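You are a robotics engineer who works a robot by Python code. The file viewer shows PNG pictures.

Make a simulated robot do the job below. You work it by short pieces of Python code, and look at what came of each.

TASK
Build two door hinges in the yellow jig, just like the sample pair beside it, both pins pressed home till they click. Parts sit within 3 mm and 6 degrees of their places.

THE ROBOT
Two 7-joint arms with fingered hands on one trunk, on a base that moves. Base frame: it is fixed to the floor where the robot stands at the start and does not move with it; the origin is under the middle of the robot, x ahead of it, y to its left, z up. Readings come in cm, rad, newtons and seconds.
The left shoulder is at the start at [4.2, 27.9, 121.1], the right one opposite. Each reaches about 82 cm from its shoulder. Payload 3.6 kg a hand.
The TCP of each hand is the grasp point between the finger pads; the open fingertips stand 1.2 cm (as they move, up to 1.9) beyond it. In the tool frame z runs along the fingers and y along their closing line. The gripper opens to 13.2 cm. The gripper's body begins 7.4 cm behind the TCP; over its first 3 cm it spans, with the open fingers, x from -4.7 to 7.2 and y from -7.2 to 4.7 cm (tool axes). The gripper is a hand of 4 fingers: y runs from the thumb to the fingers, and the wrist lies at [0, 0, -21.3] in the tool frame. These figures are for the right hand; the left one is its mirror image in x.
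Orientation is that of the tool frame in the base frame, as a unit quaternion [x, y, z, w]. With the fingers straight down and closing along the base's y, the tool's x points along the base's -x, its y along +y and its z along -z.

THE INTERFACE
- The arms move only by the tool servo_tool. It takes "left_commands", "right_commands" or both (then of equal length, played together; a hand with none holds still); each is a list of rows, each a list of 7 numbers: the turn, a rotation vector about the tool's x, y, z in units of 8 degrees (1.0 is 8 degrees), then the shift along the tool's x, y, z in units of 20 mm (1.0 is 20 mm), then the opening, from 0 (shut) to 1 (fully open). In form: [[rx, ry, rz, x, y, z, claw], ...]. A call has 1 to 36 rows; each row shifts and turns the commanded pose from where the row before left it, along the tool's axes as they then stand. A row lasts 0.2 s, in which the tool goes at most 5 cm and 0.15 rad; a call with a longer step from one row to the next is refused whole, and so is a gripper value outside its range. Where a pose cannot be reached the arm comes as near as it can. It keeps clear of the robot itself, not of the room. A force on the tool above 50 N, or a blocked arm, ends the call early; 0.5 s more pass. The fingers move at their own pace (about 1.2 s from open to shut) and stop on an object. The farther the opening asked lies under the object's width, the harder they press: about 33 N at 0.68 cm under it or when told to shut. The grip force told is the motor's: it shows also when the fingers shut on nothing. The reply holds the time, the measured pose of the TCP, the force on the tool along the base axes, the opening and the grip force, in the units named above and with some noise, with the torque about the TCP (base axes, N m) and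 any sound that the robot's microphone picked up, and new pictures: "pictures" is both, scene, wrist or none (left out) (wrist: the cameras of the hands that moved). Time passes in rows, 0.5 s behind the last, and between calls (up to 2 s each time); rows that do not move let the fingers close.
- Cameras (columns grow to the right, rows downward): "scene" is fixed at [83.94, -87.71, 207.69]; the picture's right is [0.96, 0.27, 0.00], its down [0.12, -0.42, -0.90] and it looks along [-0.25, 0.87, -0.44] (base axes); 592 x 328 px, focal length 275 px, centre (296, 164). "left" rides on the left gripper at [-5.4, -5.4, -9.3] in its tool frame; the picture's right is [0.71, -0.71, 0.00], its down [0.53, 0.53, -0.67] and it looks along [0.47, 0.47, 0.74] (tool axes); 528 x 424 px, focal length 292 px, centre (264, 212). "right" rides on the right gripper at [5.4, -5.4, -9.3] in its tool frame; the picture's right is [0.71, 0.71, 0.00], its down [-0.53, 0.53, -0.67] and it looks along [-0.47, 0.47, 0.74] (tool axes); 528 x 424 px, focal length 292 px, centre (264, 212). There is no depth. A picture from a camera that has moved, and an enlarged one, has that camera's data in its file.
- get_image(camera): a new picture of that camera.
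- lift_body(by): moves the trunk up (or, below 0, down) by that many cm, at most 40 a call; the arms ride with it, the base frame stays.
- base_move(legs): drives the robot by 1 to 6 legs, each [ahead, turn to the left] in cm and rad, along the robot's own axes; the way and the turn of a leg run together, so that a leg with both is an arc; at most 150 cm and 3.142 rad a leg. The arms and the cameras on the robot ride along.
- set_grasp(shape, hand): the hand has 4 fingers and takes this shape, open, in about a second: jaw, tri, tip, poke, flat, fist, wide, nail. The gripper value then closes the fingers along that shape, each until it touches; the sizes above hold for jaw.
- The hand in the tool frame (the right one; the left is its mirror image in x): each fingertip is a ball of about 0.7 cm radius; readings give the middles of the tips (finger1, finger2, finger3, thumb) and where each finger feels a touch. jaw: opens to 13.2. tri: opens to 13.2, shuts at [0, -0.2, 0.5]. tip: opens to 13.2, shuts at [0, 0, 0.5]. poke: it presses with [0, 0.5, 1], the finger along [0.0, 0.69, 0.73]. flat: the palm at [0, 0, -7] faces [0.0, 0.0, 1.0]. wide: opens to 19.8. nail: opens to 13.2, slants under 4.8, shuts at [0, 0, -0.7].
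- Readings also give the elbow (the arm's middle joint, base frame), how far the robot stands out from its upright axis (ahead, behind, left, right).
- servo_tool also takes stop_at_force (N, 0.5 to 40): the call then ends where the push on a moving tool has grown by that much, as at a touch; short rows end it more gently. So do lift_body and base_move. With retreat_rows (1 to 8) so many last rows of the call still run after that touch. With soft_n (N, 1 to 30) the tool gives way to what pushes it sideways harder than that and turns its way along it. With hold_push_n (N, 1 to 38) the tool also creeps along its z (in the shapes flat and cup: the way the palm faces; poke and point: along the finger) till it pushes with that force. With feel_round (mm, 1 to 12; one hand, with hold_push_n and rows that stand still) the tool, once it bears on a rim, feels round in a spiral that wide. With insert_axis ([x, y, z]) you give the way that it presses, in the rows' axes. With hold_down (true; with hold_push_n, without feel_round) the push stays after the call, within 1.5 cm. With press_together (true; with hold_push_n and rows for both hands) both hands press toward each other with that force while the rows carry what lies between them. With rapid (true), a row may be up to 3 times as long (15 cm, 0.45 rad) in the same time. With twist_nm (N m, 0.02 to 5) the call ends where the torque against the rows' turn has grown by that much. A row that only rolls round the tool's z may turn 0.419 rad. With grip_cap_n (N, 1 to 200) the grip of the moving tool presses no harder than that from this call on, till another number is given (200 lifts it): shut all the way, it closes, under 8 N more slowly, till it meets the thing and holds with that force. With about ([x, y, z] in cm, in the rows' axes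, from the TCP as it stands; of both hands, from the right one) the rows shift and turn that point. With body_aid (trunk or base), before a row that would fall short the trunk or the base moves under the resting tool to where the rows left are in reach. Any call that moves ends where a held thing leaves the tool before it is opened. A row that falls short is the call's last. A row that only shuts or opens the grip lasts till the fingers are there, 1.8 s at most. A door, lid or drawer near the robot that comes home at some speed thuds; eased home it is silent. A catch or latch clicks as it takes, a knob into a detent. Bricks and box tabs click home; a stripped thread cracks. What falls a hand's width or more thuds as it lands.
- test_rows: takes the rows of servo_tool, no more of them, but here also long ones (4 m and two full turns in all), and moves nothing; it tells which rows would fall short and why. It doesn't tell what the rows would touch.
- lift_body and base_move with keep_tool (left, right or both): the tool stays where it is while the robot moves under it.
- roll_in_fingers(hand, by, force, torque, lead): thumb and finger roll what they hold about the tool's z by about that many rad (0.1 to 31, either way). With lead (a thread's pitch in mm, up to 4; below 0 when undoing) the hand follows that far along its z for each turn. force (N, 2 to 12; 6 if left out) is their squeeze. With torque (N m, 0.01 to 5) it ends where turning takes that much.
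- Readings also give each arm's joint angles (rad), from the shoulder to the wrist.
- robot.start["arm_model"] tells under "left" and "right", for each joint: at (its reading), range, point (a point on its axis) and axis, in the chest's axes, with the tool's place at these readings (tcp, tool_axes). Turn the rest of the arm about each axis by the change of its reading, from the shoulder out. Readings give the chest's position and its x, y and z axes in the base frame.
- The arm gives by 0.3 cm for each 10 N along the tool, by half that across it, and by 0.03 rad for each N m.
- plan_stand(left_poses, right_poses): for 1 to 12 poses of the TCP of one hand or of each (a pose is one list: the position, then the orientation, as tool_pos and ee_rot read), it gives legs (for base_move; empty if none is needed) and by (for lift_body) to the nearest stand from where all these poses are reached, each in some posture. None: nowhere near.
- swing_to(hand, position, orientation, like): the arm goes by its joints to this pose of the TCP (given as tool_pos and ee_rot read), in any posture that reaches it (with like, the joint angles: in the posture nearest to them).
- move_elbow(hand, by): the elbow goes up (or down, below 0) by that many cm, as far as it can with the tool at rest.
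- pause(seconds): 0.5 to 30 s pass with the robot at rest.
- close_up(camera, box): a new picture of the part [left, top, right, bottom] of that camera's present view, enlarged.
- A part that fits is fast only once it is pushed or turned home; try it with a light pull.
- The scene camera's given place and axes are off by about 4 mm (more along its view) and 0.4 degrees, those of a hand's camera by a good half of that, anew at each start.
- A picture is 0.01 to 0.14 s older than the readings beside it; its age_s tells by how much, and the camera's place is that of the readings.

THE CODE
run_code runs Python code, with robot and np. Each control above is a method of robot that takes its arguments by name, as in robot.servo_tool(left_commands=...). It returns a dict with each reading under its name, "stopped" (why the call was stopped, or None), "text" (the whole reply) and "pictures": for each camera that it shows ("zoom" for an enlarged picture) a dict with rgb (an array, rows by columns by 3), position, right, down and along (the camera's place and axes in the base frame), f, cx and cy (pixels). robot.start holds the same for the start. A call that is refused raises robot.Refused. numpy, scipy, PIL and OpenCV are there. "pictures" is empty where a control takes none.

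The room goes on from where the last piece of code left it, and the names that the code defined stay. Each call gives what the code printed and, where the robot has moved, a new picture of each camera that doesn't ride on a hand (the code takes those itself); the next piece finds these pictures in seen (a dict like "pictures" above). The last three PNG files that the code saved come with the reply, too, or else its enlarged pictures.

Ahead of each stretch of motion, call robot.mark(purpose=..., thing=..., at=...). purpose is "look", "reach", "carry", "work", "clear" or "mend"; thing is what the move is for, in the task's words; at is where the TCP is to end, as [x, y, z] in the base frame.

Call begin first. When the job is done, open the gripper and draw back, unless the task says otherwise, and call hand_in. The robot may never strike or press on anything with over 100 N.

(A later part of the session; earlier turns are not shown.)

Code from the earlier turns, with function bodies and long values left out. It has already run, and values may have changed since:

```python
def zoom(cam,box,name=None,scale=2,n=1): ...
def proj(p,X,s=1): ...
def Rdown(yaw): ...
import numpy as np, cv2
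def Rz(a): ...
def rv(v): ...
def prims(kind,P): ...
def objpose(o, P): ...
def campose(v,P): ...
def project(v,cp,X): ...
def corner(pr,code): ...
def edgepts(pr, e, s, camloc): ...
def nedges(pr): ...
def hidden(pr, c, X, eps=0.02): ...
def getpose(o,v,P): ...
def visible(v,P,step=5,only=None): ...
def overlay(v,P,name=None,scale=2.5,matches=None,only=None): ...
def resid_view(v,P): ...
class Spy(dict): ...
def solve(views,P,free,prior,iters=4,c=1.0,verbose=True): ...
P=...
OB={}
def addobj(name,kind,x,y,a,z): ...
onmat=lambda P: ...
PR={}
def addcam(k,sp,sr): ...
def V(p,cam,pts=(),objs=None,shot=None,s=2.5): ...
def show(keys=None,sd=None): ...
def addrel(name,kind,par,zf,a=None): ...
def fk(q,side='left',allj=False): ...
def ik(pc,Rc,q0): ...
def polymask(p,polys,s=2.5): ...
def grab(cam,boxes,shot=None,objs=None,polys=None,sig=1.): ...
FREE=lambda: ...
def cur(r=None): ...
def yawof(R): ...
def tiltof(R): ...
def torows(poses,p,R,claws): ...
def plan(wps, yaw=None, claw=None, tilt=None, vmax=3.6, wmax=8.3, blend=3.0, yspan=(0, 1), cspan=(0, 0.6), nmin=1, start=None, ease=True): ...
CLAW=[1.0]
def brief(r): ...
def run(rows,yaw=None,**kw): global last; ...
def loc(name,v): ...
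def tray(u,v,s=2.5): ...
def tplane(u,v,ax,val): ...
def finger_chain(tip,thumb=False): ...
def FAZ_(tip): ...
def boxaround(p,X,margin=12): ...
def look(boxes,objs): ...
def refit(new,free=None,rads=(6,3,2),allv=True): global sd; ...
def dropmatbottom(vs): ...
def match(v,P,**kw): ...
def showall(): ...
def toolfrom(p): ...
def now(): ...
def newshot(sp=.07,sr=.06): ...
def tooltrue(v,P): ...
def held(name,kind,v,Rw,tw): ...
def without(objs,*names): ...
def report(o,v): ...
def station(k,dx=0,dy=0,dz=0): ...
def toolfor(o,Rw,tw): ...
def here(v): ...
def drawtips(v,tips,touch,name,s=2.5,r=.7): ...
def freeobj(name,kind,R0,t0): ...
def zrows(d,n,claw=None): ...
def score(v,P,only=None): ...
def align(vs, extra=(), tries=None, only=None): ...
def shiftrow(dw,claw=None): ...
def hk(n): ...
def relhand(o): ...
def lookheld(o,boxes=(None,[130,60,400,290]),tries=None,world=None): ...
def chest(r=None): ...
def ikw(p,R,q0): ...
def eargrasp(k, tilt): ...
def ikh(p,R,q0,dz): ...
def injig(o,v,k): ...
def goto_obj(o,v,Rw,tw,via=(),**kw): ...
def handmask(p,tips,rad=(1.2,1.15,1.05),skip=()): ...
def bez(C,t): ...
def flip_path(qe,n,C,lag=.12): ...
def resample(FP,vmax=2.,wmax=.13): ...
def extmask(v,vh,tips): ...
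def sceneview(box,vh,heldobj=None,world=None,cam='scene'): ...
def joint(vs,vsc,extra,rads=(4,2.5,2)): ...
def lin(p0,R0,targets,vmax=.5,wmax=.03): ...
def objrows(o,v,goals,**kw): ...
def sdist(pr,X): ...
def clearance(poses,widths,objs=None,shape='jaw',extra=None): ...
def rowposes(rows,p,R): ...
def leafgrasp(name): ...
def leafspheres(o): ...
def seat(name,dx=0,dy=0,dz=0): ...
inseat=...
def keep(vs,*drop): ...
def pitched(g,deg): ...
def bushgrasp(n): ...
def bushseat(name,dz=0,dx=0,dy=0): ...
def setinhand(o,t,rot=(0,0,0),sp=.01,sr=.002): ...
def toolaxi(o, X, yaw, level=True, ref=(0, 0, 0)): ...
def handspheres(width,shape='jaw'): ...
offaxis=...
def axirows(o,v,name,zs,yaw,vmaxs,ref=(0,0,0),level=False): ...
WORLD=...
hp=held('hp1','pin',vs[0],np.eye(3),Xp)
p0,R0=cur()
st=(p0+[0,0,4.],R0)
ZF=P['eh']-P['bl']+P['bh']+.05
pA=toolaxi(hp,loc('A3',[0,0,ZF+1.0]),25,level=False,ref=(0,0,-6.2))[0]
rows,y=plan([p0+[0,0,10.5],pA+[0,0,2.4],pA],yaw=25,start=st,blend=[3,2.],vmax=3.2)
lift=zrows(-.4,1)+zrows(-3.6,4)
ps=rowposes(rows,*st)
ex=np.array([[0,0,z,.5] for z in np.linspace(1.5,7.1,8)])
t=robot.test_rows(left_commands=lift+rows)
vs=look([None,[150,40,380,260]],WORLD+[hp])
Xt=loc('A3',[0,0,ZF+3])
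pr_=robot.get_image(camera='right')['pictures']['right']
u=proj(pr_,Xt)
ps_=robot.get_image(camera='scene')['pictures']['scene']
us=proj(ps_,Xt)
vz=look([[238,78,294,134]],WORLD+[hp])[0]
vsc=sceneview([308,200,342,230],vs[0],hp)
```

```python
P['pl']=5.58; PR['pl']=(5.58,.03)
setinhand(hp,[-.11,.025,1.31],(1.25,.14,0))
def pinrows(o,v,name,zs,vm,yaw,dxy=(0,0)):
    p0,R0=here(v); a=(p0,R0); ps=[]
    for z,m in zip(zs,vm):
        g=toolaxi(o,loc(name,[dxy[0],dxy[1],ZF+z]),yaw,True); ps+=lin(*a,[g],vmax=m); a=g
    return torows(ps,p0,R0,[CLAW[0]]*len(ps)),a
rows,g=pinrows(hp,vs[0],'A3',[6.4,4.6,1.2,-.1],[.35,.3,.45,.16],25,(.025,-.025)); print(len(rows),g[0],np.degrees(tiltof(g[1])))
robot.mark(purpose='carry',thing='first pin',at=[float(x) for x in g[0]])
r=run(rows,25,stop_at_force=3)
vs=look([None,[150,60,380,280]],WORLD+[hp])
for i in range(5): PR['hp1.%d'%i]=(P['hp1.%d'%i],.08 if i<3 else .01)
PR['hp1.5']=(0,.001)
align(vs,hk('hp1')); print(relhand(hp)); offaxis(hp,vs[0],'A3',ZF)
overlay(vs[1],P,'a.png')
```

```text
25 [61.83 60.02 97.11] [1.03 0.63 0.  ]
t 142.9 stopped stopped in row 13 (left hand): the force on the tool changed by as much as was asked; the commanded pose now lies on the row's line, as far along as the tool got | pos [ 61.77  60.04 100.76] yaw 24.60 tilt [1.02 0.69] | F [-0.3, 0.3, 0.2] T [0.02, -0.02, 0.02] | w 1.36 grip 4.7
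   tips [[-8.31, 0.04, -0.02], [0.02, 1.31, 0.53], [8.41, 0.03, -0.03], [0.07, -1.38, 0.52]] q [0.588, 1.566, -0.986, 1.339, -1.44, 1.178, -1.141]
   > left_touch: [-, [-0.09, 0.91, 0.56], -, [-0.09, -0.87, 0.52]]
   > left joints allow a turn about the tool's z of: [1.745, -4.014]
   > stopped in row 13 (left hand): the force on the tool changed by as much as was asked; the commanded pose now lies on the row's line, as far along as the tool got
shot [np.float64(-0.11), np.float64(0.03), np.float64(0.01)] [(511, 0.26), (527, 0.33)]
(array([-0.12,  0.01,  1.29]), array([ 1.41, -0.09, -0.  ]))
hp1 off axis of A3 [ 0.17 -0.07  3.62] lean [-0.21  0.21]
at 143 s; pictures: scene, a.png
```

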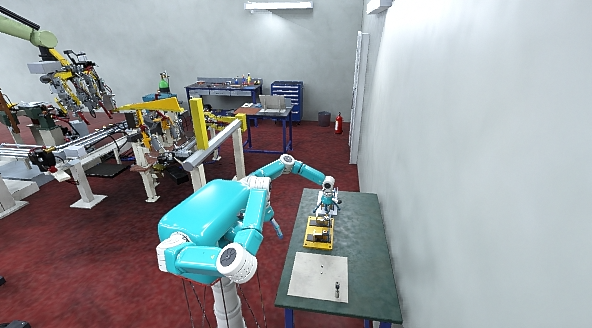

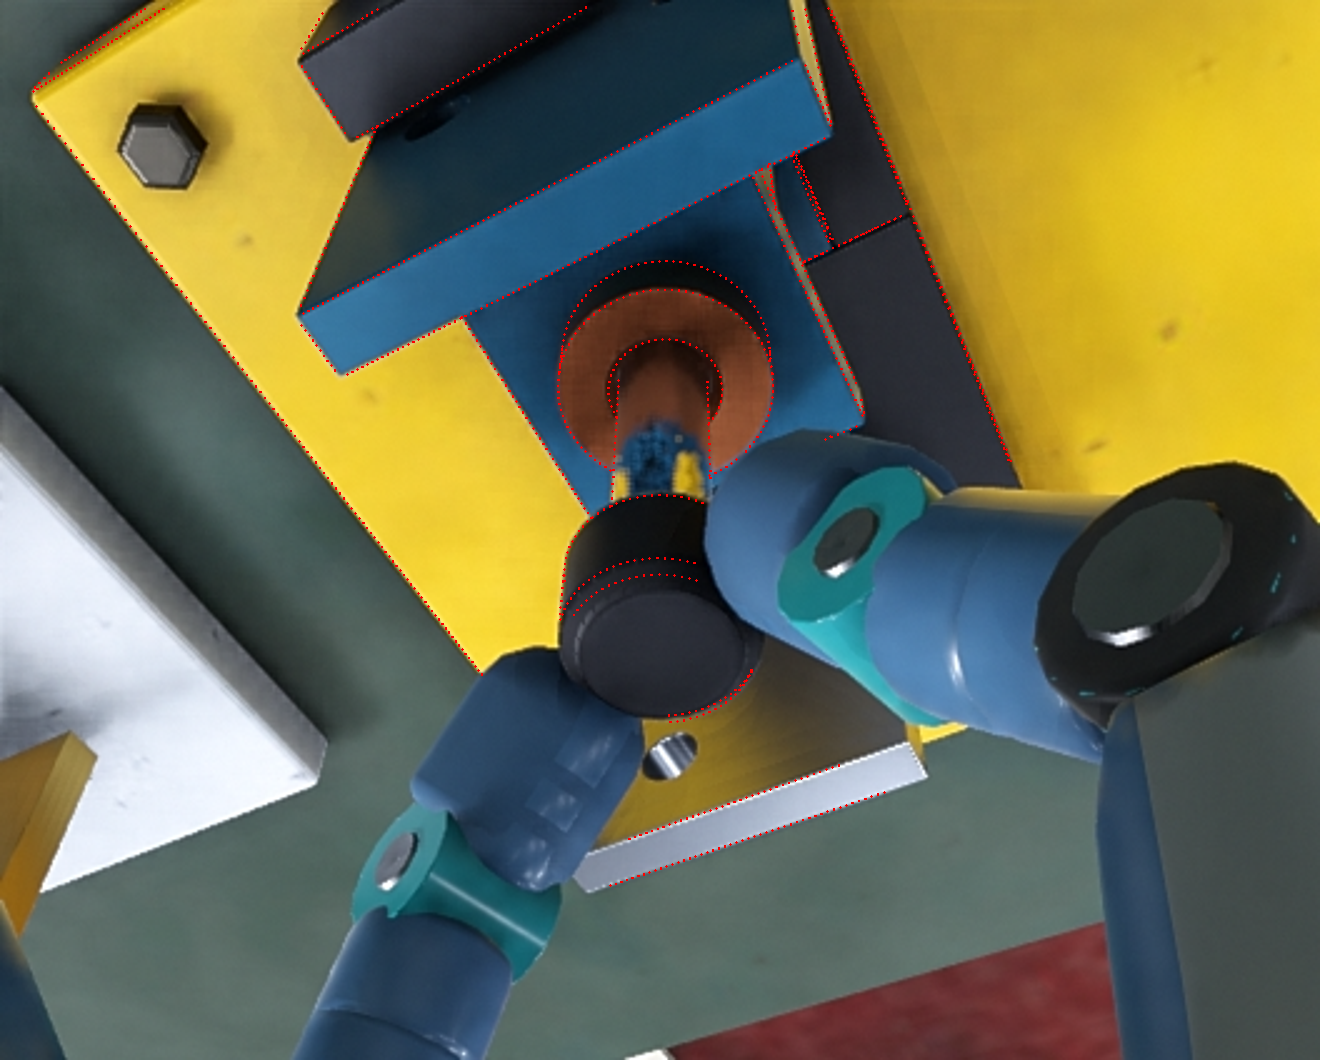

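```python
vsc=sceneview([308,200,342,230],vs[0],hp)
for i in range(5): PR['hp1.%d'%i]=(P['hp1.%d'%i],.05 if i<3 else .02)
joint(vs,vsc,hk('hp1'),rads=(4,2.5,2))
print(relhand(hp)); offaxis(hp,vs[0],'A3',ZF,ref=(0,0,-3.6)); offaxis(hp,vs[0],'A3',ZF); print(here(vs[0])[0])
overlay(vsc,P,'b.png')
```

```text
[(513, 0.26), (525, 0.33), (757, 0.4)]
(array([-0.11,  0.01,  1.3 ]), array([ 1.04,  0.38, -0.  ]))
hp1 off axis of A3 [ 0.14 -0.07  0.01] lean [ 0.36 -0.01]
hp1 off axis of A3 [ 0.16 -0.07  3.61] lean [ 0.36 -0.01]
[ 61.96  60.01 100.8 ]
at 143 s; pictures: b.png
```

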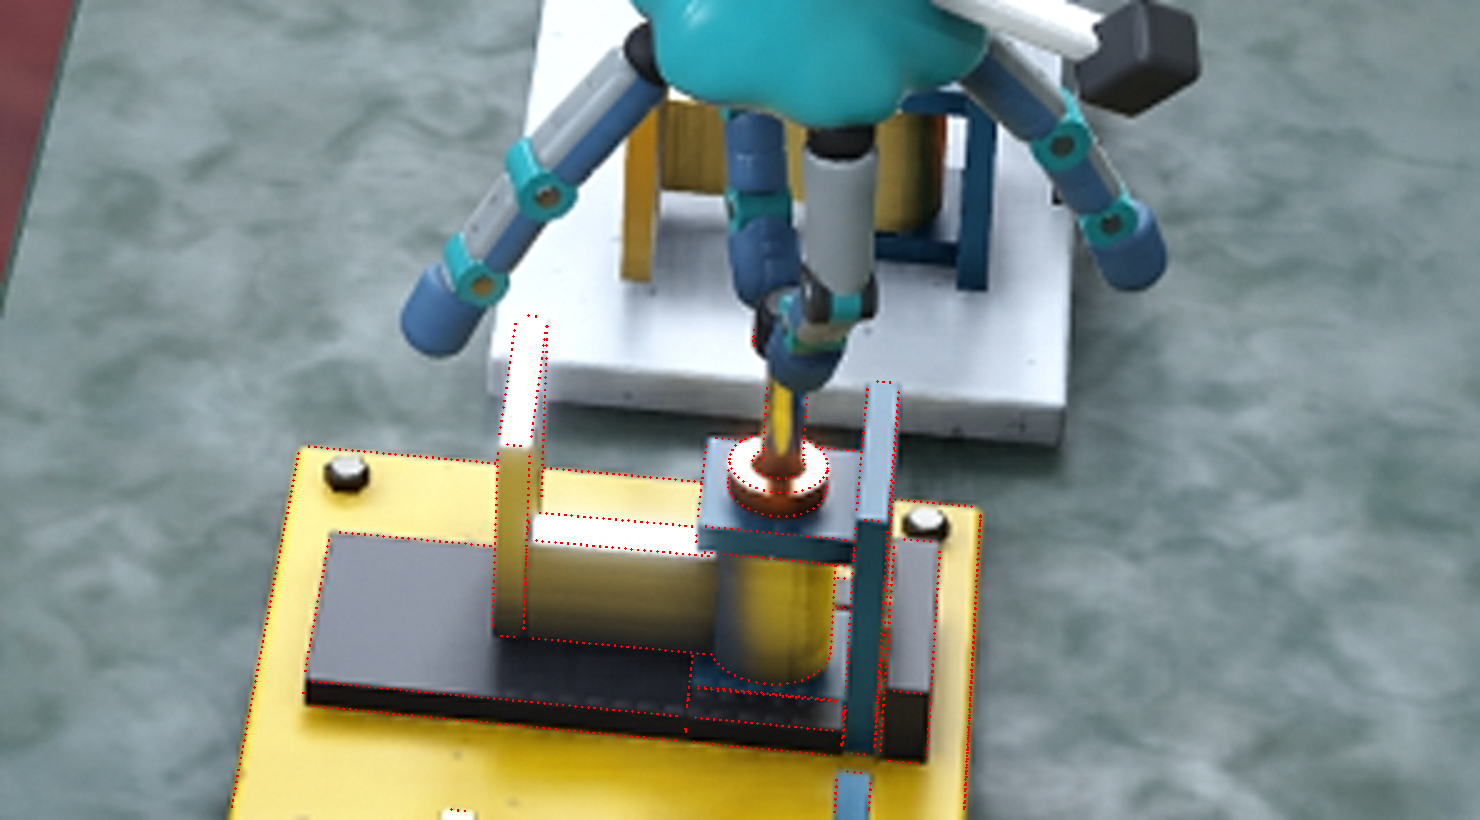

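```python
def godown(v,d_list,vm_list,dxy=(0,0),yawj=None):
    # straight down from the present pose, the sideways correction (jig axes) made in the first leg
    p0,R0=cur(); a=(p0,R0); ps=[]; sh=Rz(P['jig.a'])@np.array([dxy[0],dxy[1],0.])
    for d,m in zip(d_list,vm_list):
        g=(p0+sh-[0,0,d],R0); ps+=lin(*a,[g],vmax=m); a=g
    return torows(ps,p0,R0,[CLAW[0]]*len(ps)),a[0]
rows,g=godown(vs[0],[.6,2.4,3.75],[.3,.36,.17],(-.12,.05)); print(len(rows))
robot.mark(purpose='carry',thing='first pin',at=[float(x) for x in g])
r=run(rows,25,stop_at_force=4)
vs=look([None,[150,60,380,280]],WORLD+[hp])
for i in range(5): PR['hp1.%d'%i]=(P['hp1.%d'%i],.08 if i<3 else .01)
align(vs,hk('hp1')); print(relhand(hp)); offaxis(hp,vs[0],'A3',ZF)
overlay(vs[1],P,'a.png')
```

```text
17
t 144.1 stopped stopped in row 4 (left hand): the force on the tool changed by as much as was asked; the commanded pose now lies on the row's line, as far along as the tool got | pos [ 61.81  59.96 100.64] yaw 24.60 tilt [1.02 0.69] | F [0.4, 0.6, 2.1] T [-0.04, -0.02, 0.0] | w 1.39 grip 5.7
   tips [[-8.21, -0.03, 0.08], [0.0, 1.46, 0.54], [8.2, 0.0, 0.16], [-0.02, -1.27, 0.49]] q [0.585, 1.566, -0.986, 1.339, -1.438, 1.173, -1.143]
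   > left_touch: [-, [-0.17, 0.94, 0.44], -, [-0.11, -0.75, 0.53]]
   > left joints allow a turn about the tool's z of: [1.745, -4.014]
   > stopped in row 4 (left hand): the force on the tool changed by as much as was asked; the commanded pose now lies on the row's line, as far along as the tool got
shot [np.float64(-0.02), np.float64(0.04), np.float64(0.06)] [(506, 0.26), (528, 0.37)]
(array([-0.14,  0.05,  1.23]), array([1.29, 0.73, 0.  ]))
hp1 off axis of A3 [0.11 0.03 3.54] lean [0.51 0.39]
at 144 s; pictures: scene, a.png
```

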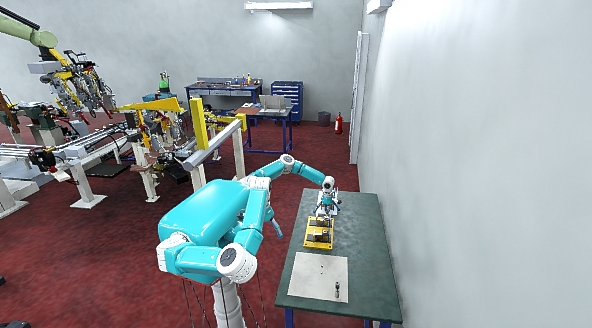

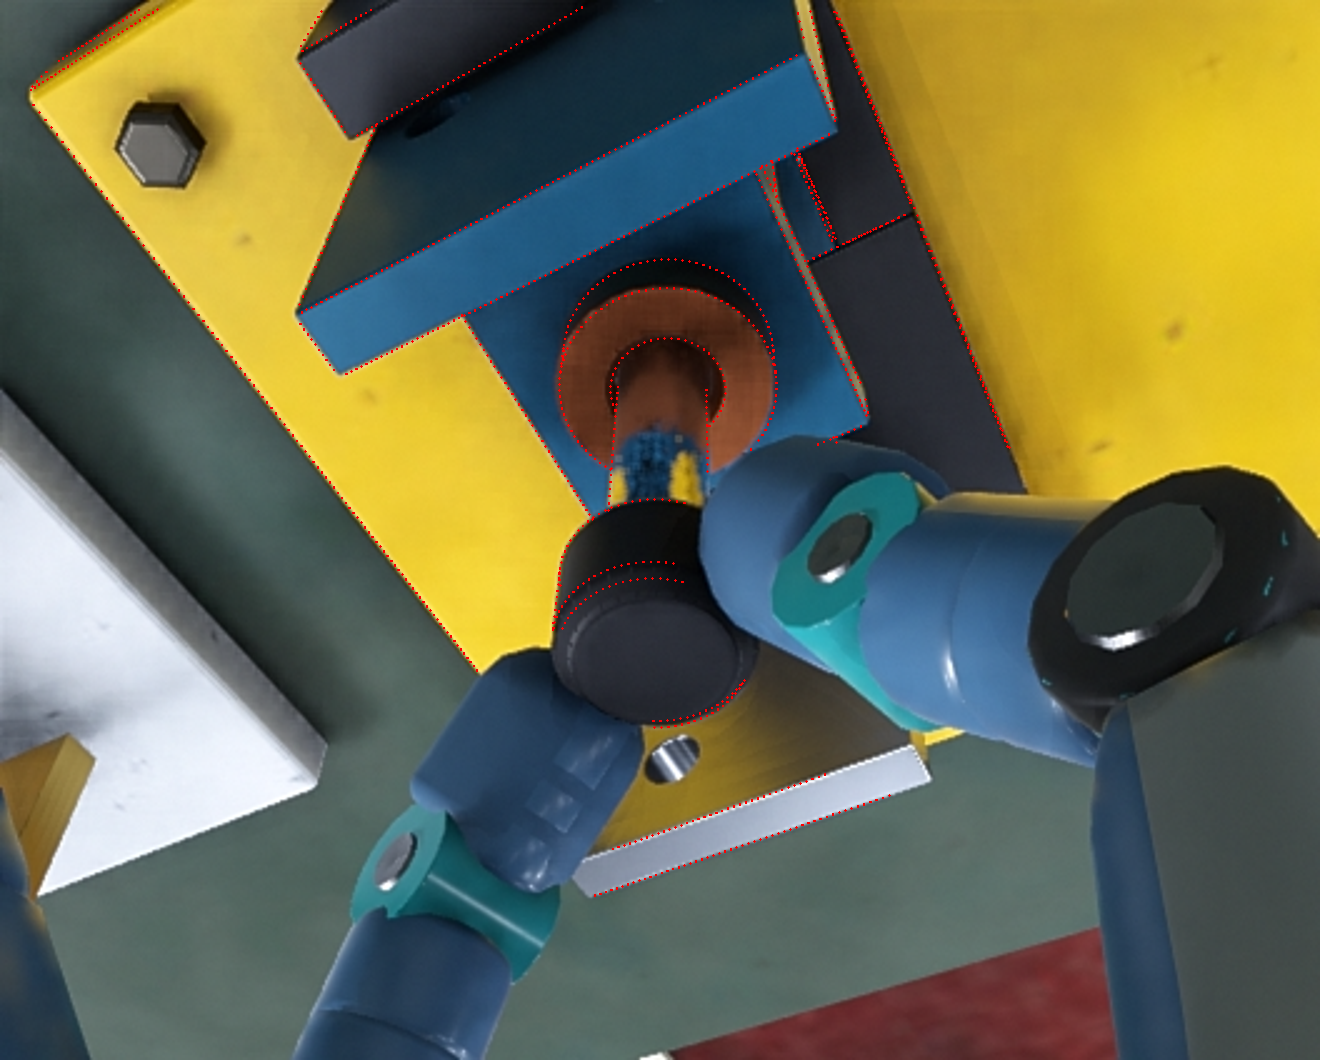

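```python
print([k for k in P if k.startswith('S3')], [k for k in P if k.startswith('A3')])
inseat(OB['S3'],vs[0],'A3')
P0=dict(P)
vsc=sceneview([308,205,342,230],vs[0],hp)
ks=[k for k in P if k.startswith('S3.')]
PR0=dict(PR)
print({k:PR.get(k) for k in ks})
joint(vs,vsc,hk('hp1')+ks+['b3.0','b3.1'],rads=(3,2,2))
inseat(OB['S3'],vs[0],'A3'); offaxis(OB['b3'],vs[0],'A3',0); offaxis(hp,vs[0],'A3',ZF); offaxis(hp,vs[0],'A3',ZF,ref=(0,0,-5.58))
overlay(vs[0],P,'a.png'); zoom('scene',[314,211,334,226],'b.png',2,n=4)
zoom('left',[232,96,300,170],'c.png',2,n=2);
```

```text
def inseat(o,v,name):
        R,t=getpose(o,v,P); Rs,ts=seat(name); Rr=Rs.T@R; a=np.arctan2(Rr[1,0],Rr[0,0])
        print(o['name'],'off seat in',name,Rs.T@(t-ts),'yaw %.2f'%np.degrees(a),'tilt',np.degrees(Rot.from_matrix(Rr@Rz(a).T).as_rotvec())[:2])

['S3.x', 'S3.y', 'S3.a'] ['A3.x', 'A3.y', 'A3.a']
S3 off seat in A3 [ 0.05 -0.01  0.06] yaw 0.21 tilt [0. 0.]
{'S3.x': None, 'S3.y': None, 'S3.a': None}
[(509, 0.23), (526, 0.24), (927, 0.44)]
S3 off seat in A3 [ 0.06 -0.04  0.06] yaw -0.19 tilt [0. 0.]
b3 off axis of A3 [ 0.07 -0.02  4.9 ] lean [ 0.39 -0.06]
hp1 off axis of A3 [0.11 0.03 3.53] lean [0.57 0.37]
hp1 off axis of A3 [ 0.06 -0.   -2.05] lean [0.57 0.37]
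at 144 s; pictures: a.png, b.png, c.png
```

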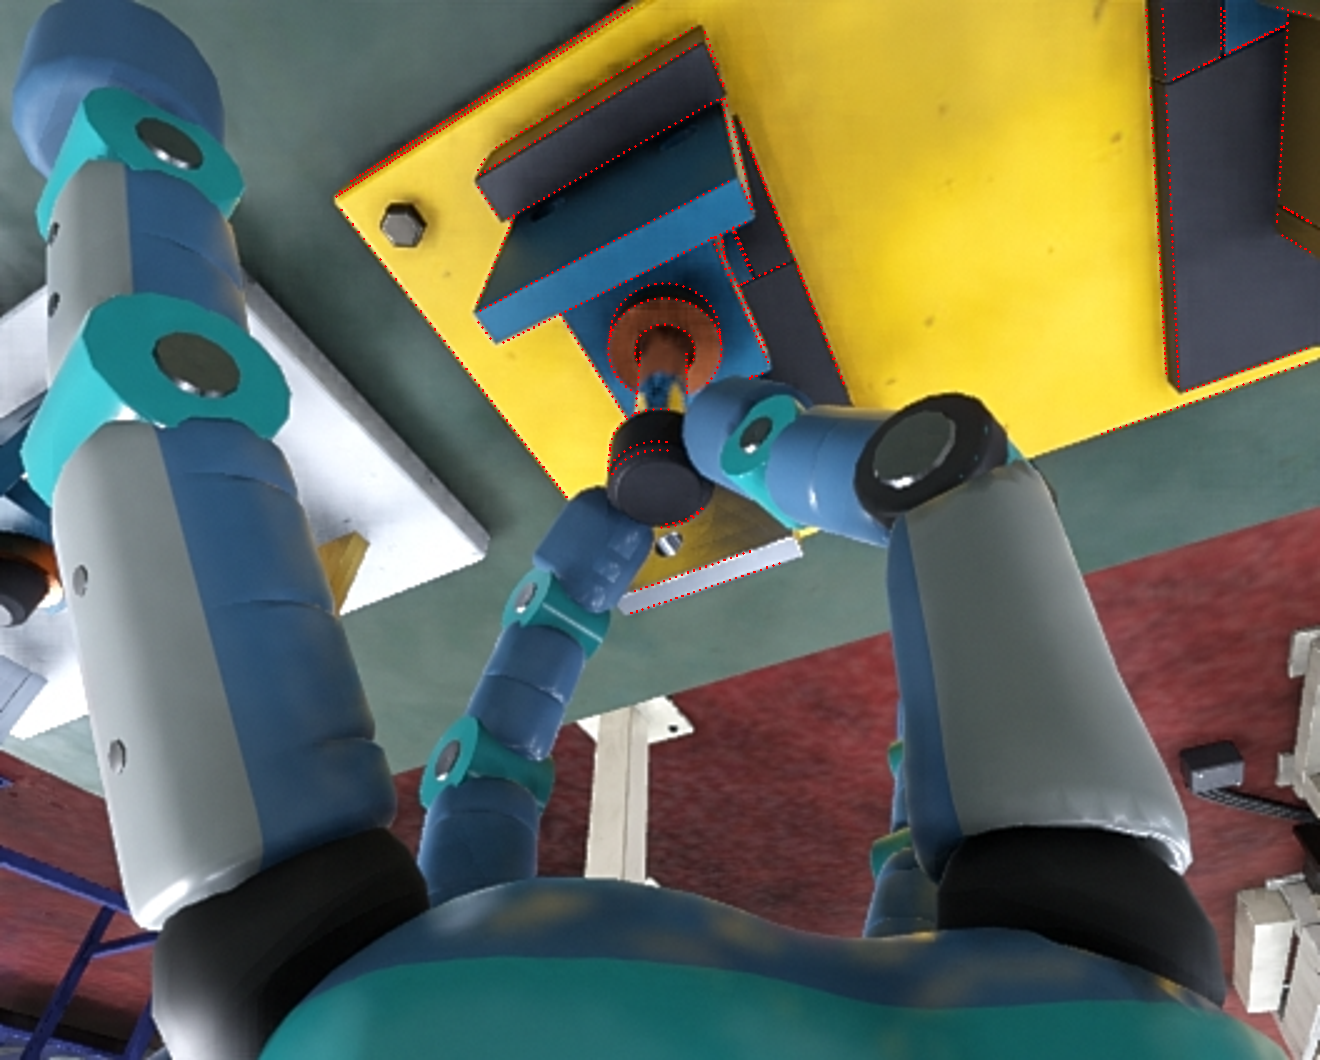

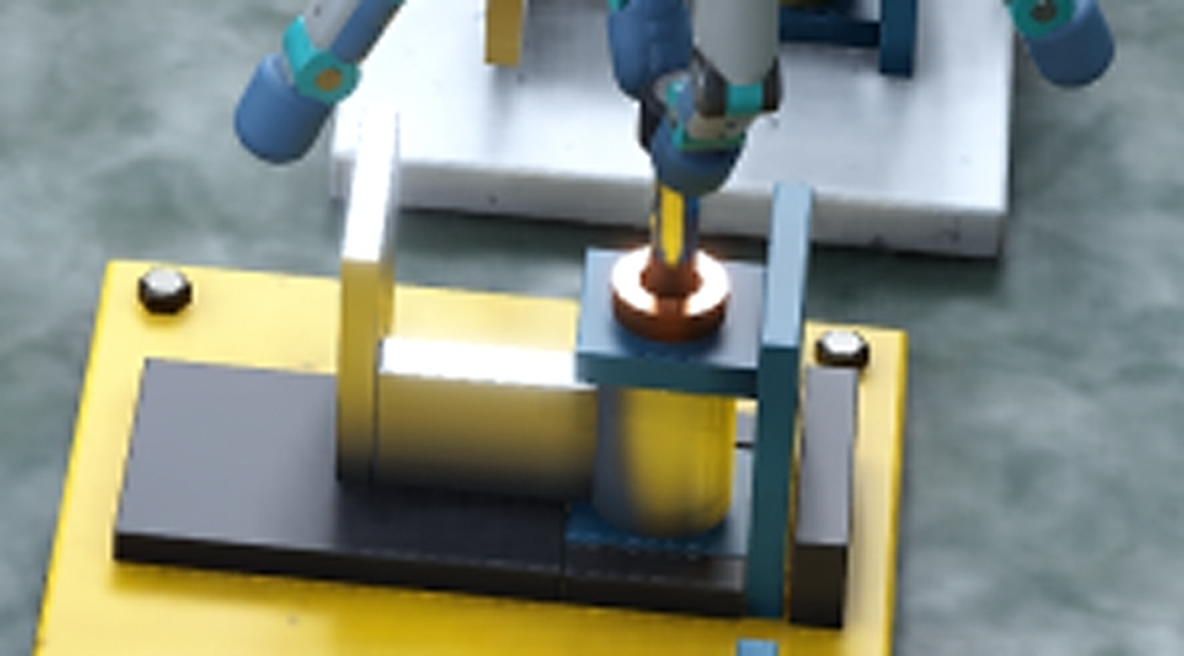

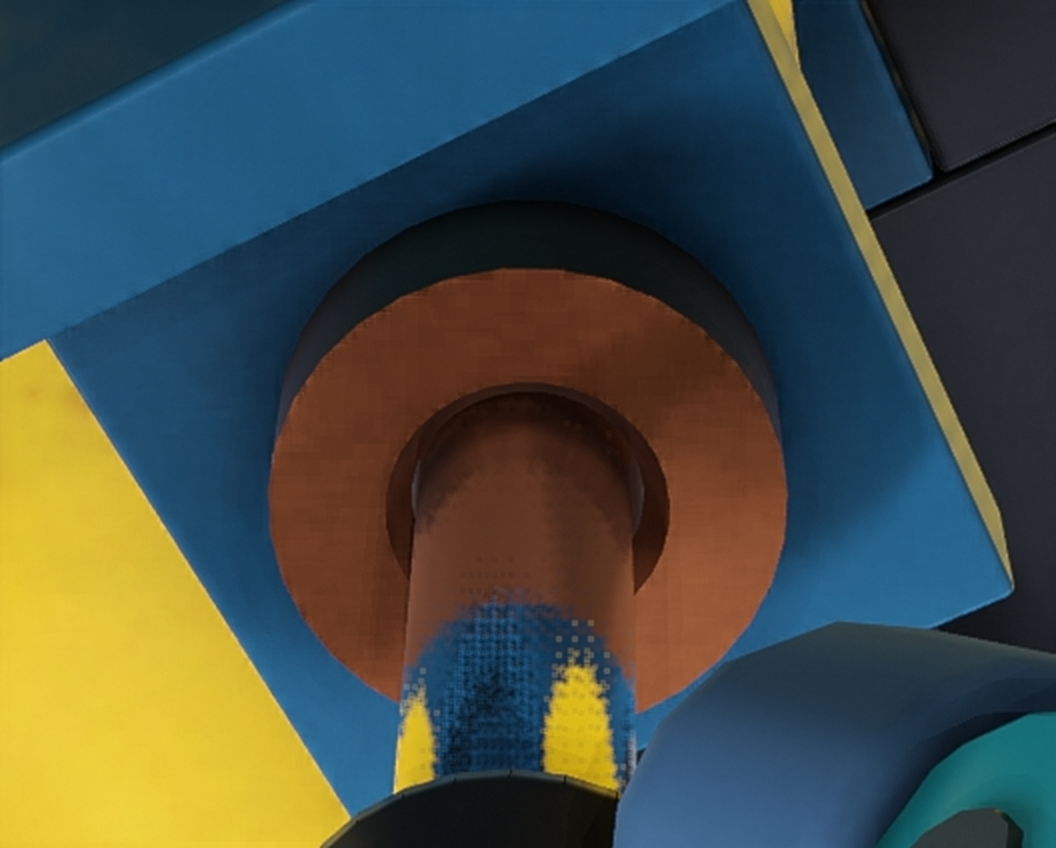

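```python
robot.mark(purpose='work',thing='first pin',at=[float(x) for x in cur()[0]-[0,0,3.5]])
r=run(zrows(0,4),25,grip_cap_n=15,hold_push_n=12,feel_round=2)
print(r['text'])
vs=look([None,[150,60,380,280]],WORLD+[hp])
for i in range(5): PR['hp1.%d'%i]=(P['hp1.%d'%i],.15 if i<3 else .01)
align(vs,hk('hp1')); print(relhand(hp)); offaxis(hp,vs[0],'A3',ZF)
overlay(vs[1],P,'a.png')
```

```text
t 147.3 stopped stopped in row 4 (left hand): it sank and bears again, or is held from two sides; the commanded pose is now the measured one | pos [61.82 60.16 99.67] yaw 24.71 tilt [1.21 0.38] | F [-0.2, -1.0, 3.7] T [-0.02, -0.02, 0.02] | w 1.44 grip 15.0
   tips [[-7.52, -0.08, 0.38], [0.04, 1.24, 0.46], [7.6, -0.09, 0.37], [-0.03, -1.23, 0.42]] q [0.576, 1.55, -0.99, 1.325, -1.449, 1.155, -1.143]
   > left_mean force: [-0.2, -0.1, 5.06]
   > left_touch: [-, [-0.04, 0.92, 0.42], -, [-0.05, -0.81, 0.54]]
   > left joints allow a turn about the tool's z of: [1.745, -4.014]
   > the left tool went since the first touch: [0.08, 0.0, -0.82]
   > stopped in row 4 (left hand): it sank and bears again, or is held from two sides; the commanded pose is now the measured one
clock: 147.3
left_tool_pos: [61.82, 60.16, 99.67]
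left_ee_rot: [-0.214, 0.977, 0.011, -0.001]
left_ft_force: [-0.2, -1.0, 3.7]
left_mean force: [-0.2, -0.1, 5.06]
left_torque: [-0.02, -0.02, 0.02]
left_gripper_width: 1.44
left_grasp_force: 15.0
left_shape: tip
left_fingertips: [[-7.52, -0.08, 0.38], [0.04, 1.24, 0.46], [7.6, -0.09, 0.37], [-0.03, -1.23, 0.42]]
left_touch: [-, [-0.04, 0.92, 0.42], -, [-0.05, -0.81, 0.54]]
left_joint angles: [0.576, 1.55, -0.99, 1.325, -1.449, 1.155, -1.143]
left_elbow: [35.44, 56.53, 132.26]
right_tool_pos: [47.07, -7.44, 134.18]
right_ee_rot: [0.048, 0.999, 0.001, 0.0]
right_ft_force: [0.2, -0.6, -0.7]
right_mean force: [0.0, -0.06, 0.16]
right_torque: [0.04, 0.01, -0.03]
right_gripper_width: 13.18
right_grasp_force: 0.0
right_shape: jaw
right_fingertips: [[7.17, -0.01, 0.45], [0.02, 7.17, 0.5], [-7.2, 0.02, 0.56], [0.03, -7.26, 0.5]]
right_joint angles: [1.777, 0.541, -0.824, 1.895, 2.004, -1.93, 0.295]
right_elbow: [49.57, -34.12, 144.39]
left joints allow a turn about the tool's z of: [1.745, -4.014]
the left tool went since the first touch: [0.08, 0.0, -0.82]
trunk travel left (down, up): [-60.2, 7.3]
robot x, y, heading: [18.98, -0.54, -0.096]
stands out: [47.3, 26.0, 69.4, 36.9]
chest position: [19.13, -0.56, 132.49]
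chest axes: [[0.9953, -0.0963, -0.0017], [0.0963, 0.9954, 0.0003], [0.0017, -0.0005, 1.0]]
stopped in row 4 (left hand): it sank and bears again, or is held from two sides; the commanded pose is now the measured one
shot [np.float64(-0.13), np.float64(-0.03), np.float64(0.06)] [(504, 0.25), (551, 0.32)]
(array([-0.17,  0.07,  1.09]), array([ 1.4 ,  0.49, -0.  ]))
hp1 off axis of A3 [0.19 0.1  2.77] lean [-0.    0.27]
at 147 s; pictures: scene, a.png
```

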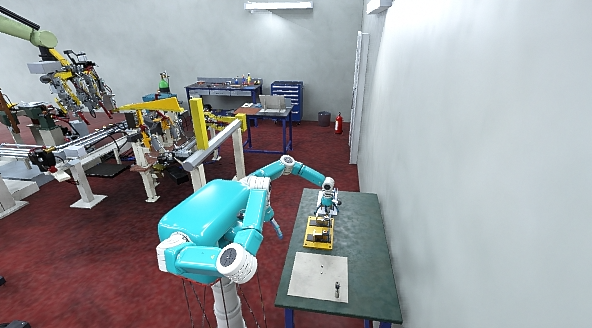

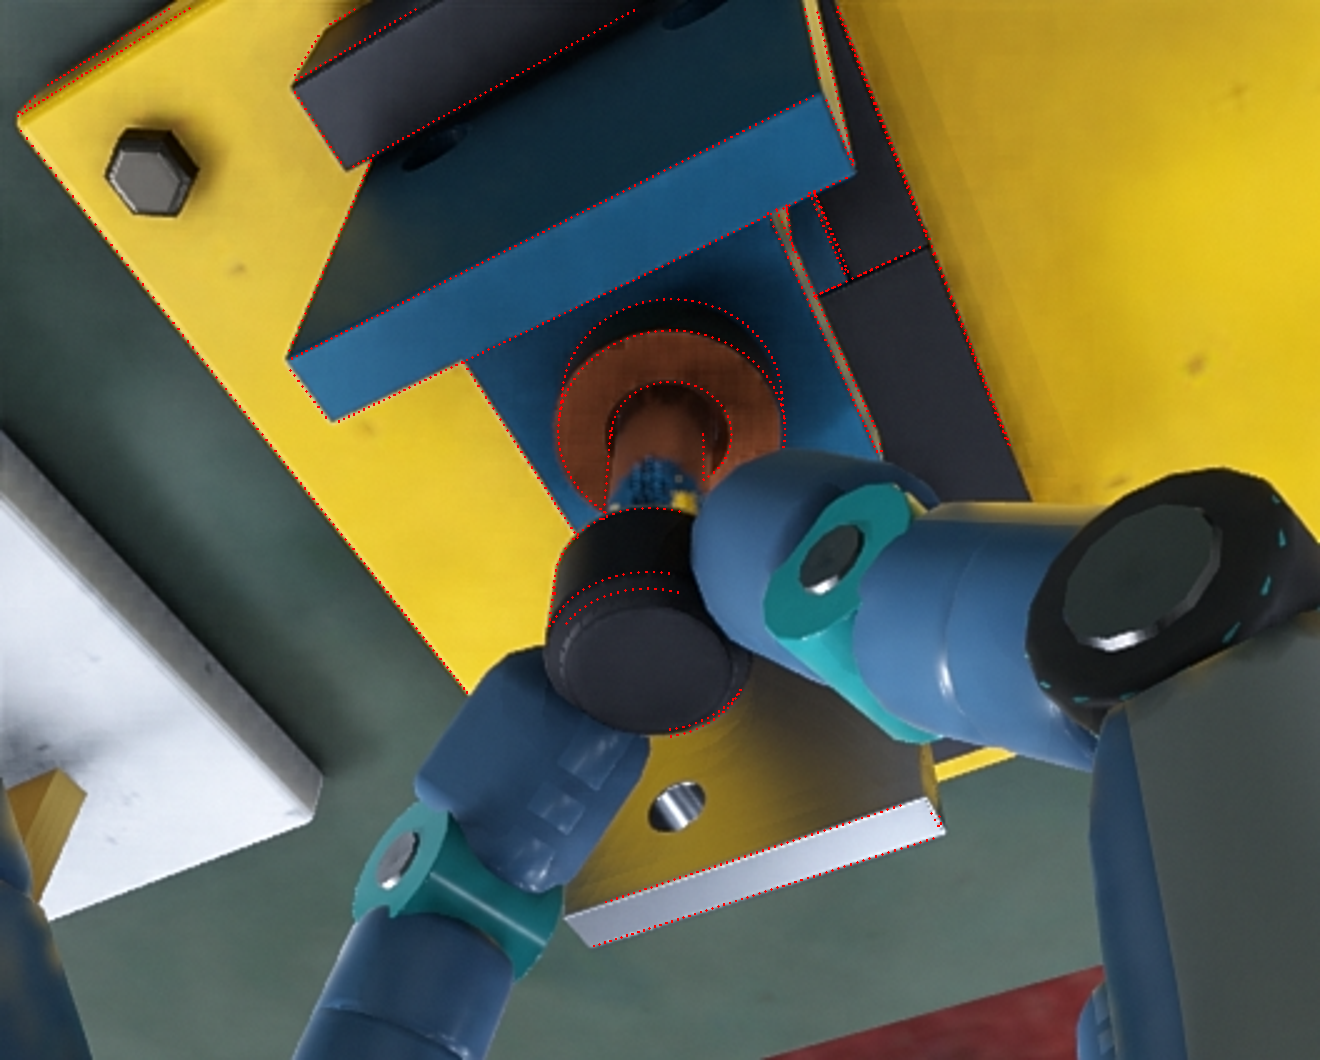

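```python
robot.mark(purpose='work',thing='first pin',at=[float(x) for x in cur()[0]])
Xn=getpose(hp,vs[0],P)[1]
r=run([[0,0,0,0,0,0,2.8/13.2]],25)
p3=freeobj('p3','pin',np.eye(3),Xn); PR['p3.5']=(0,.001); PR['p3.3']=(0,.02); PR['p3.4']=(0,.02)
WORLD.append(p3)
vs=look([None,[150,60,380,280]],WORLD)
overlay(vs[1],P,'a.png')
```

```text
t 149.2 stopped None | pos [61.82 60.12 99.67] yaw 24.71 tilt [1.07 0.47] | F [0.3, 0.0, -0.7] T [0.03, 0.01, -0.03] | w 2.87 grip 0.0
   tips [[-9.36, 0.01, -0.59], [0.0, 2.17, 0.54], [8.92, 0.03, -0.46], [0.04, -1.97, 0.47]] q [0.576, 1.546, -0.99, 1.323, -1.449, 1.155, -1.143]
   > left_mean force: [-0.64, -0.14, 0.64]
   > left joints allow a turn about the tool's z of: [1.745, -4.014]
at 149 s; pictures: scene, a.png
```

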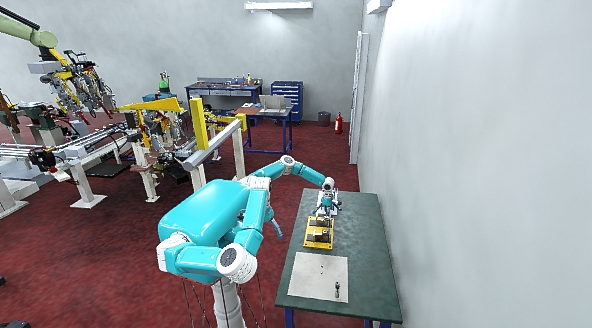

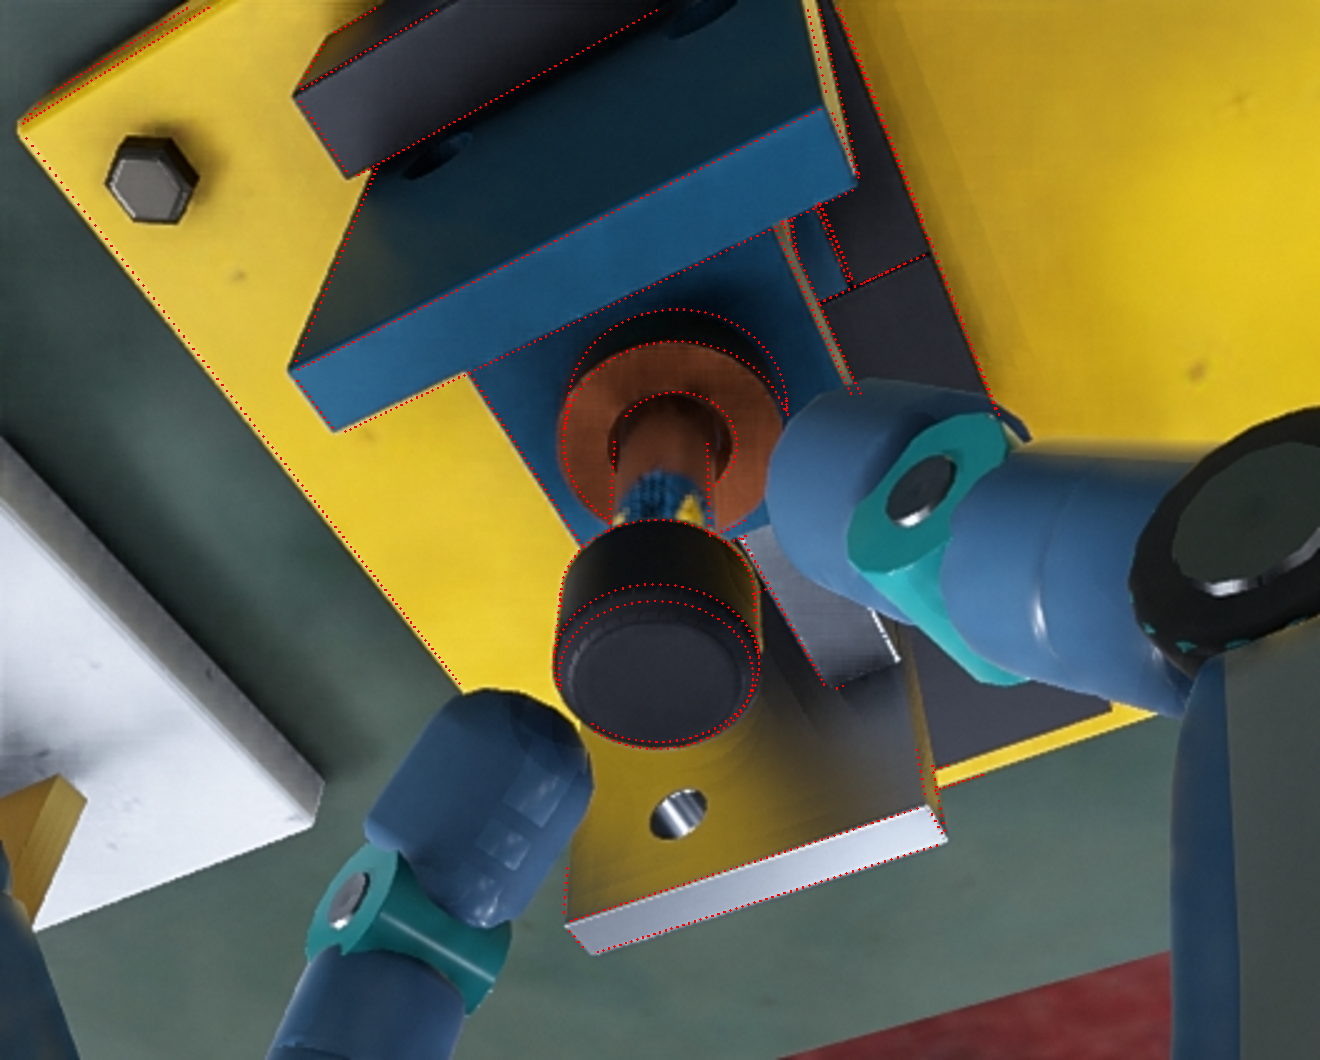

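```python
align(vs,hk('p3'))
vsc=sceneview([308,205,342,230],vs[0])
for i in range(3): PR['p3.%d'%i]=(P['p3.%d'%i],.2)
joint(vs,vsc,hk('p3')+['S3.x','S3.y','S3.a','b3.0','b3.1'],rads=(4,2.5,2))
inseat(OB['S3'],vs[0],'A3'); offaxis(OB['b3'],vs[0],'A3',0); offaxis(p3,vs[0],'A3',ZF); offaxis(p3,vs[0],'A3',ZF,ref=(0,0,-5.58)); print(here(vs[0])[0])
overlay(vs[1],P,'a.png'); overlay(vsc,P,'b.png')
zoom('left',[225,110,325,230],'c.png',2,n=2);
```

```text
shot [np.float64(0.02), np.float64(0.0), np.float64(0.05)] [(535, 0.25), (615, 0.31)]
[(532, 0.24), (618, 0.28), (908, 0.45)]
S3 off seat in A3 [ 0.06 -0.04  0.06] yaw 0.09 tilt [0. 0.]
b3 off axis of A3 [0.07 0.01 4.9 ] lean [ 0.39 -0.06]
p3 off axis of A3 [0.26 0.01 2.92] lean [-0.08  1.25]
p3 off axis of A3 [ 0.26 -0.11 -2.66] lean [-0.08  1.25]
[62.01 60.11 99.67]
at 149 s; pictures: a.png, b.png, c.png
```

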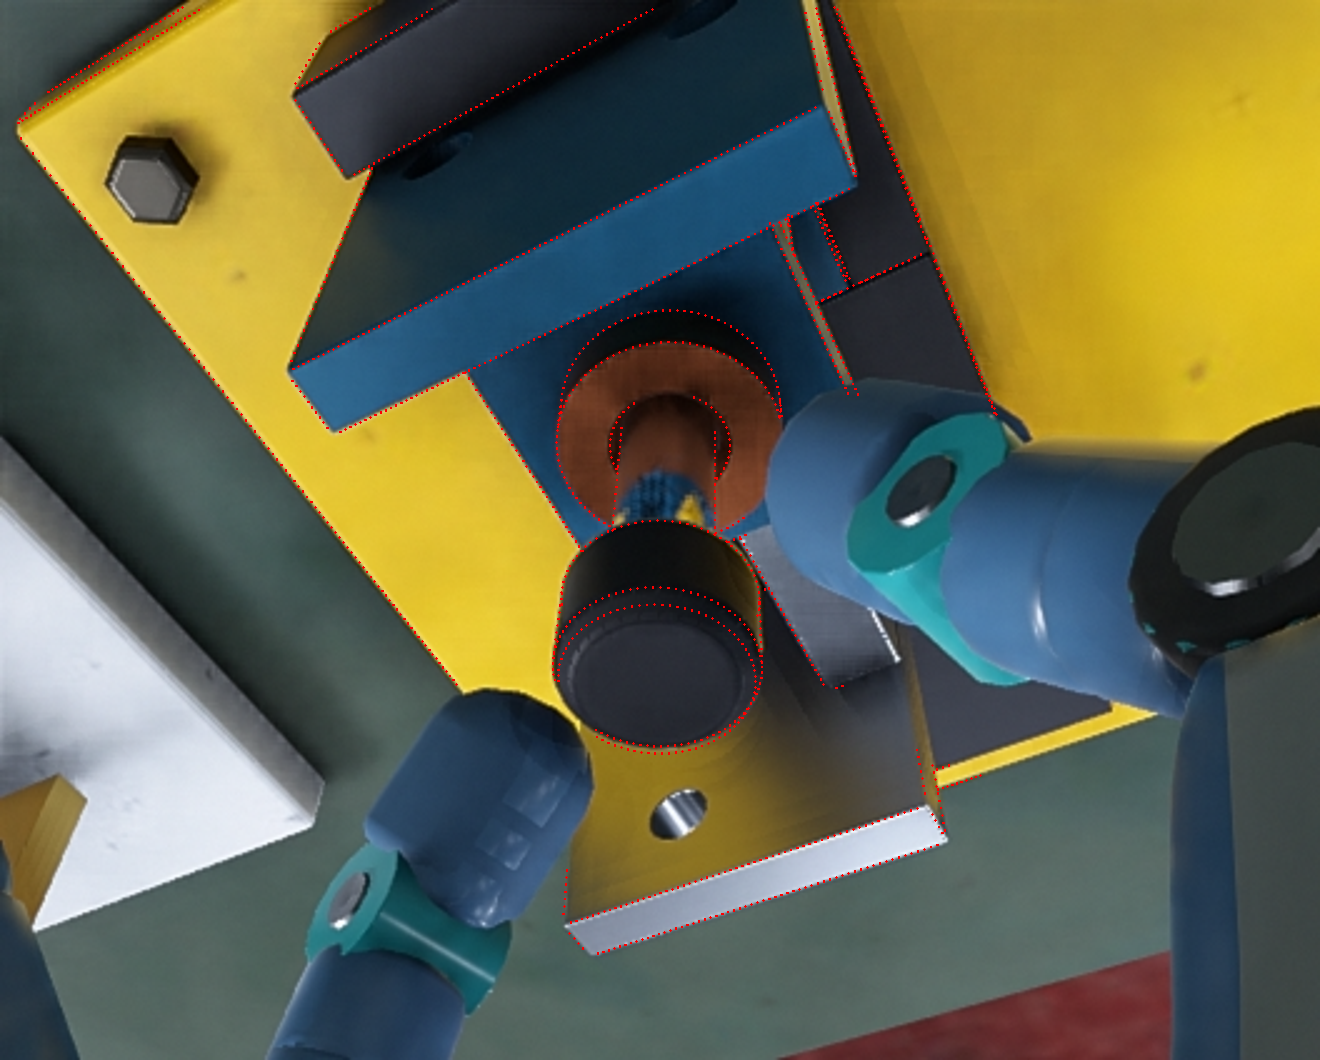

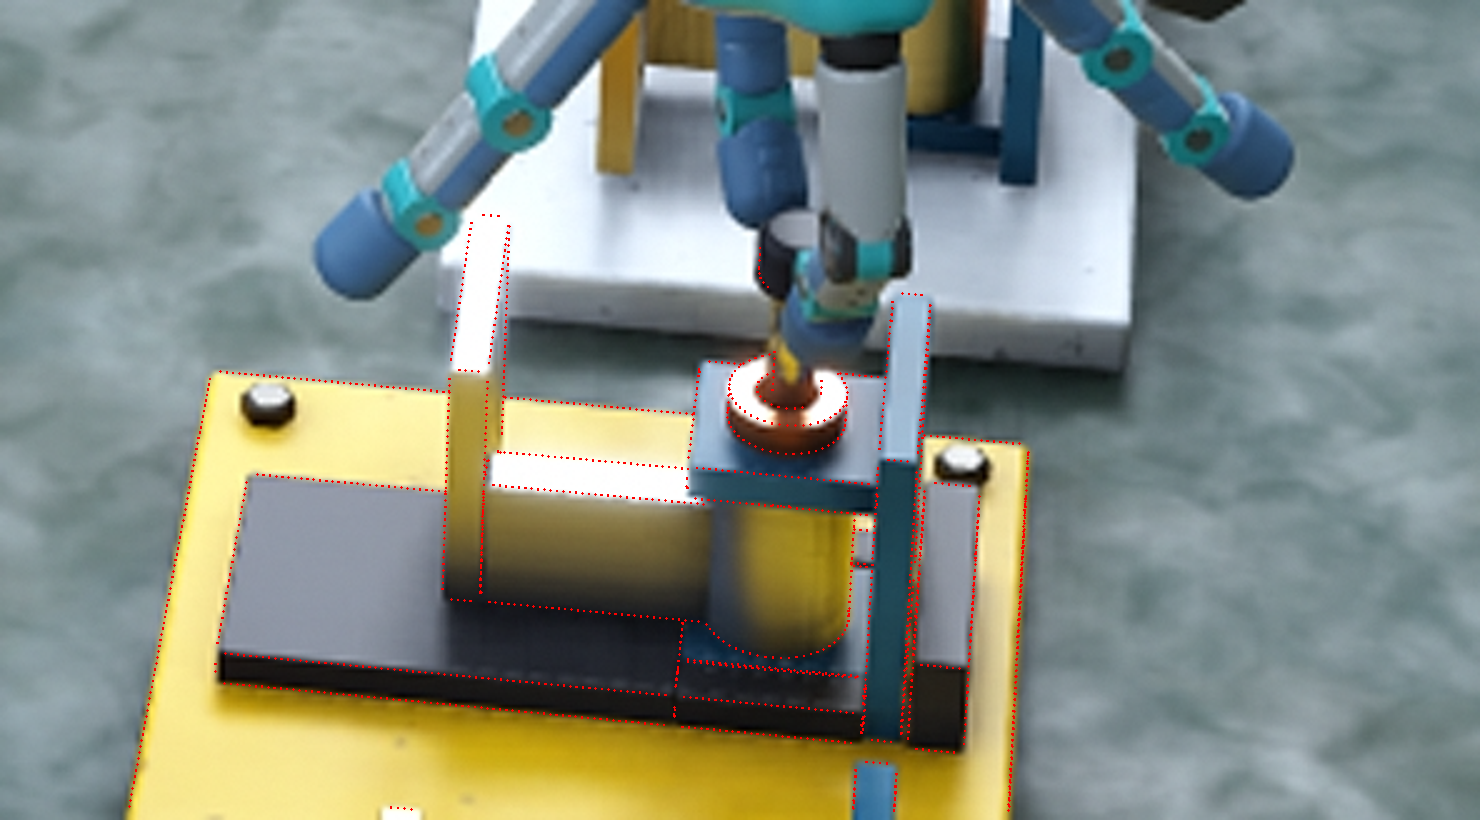

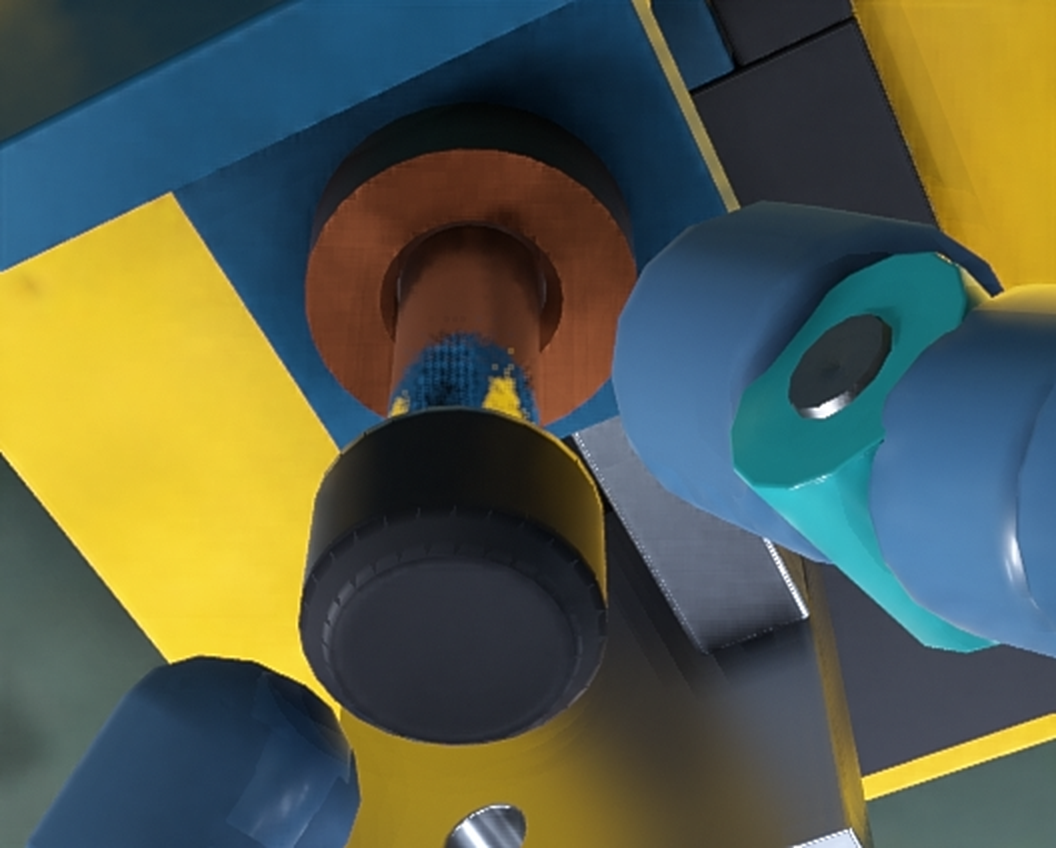

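```python
p0,R0=here(vs[0])
Xa=loc('A3',[0.09,0.03,ZF+2.75+1.15+1.3+.35]); print(p0,Xa)
ps=lin(p0,R0,[(Xa,Rdown(25))],vmax=.65)
rows=torows(ps,p0,R0,[CLAW[0]]*(len(ps)-1)+[2.0/13.2])+[[0,0,0,0,0,0,0.]]
robot.mark(purpose='work',thing='first pin',at=[float(x) for x in loc('A3',[0.07,0,ZF+2.45])])
r=run(rows,25,grip_cap_n=20)
vs=look([None,[150,60,380,280]],WORLD); align(vs); print(Rz(P['jig.a']).T@(here(vs[0])[0]-loc('A3',[0,0,ZF])))
overlay(vs[1],P,'a.png'); zoom('scene',[314,205,336,224],'b.png',2,n=2);
```

```text
[62.01 60.11 99.67] [ 61.96  60.18 101.45]
t 151.4 stopped None | pos [ 61.92  60.19 101.21] yaw 24.82 tilt [0.09 0.14] | F [1.1, -0.6, -0.4] T [0.01, 0.01, 0.0] | w 0.01 grip 20.0
   tips [[-9.33, 0.0, -0.75], [-0.02, 0.36, 0.48], [9.32, -0.06, -0.5], [0.02, -0.38, 0.5]] q [0.581, 1.576, -0.974, 1.333, -1.415, 1.178, -1.161]
   > left joints allow a turn about the tool's z of: [1.745, -4.189]
shot [np.float64(0.01), np.float64(-0.0), np.float64(0.09)] [(508, 0.25), (515, 0.28)]
[0.11 0.02 5.38]
at 151 s; pictures: scene, a.png, b.png
```

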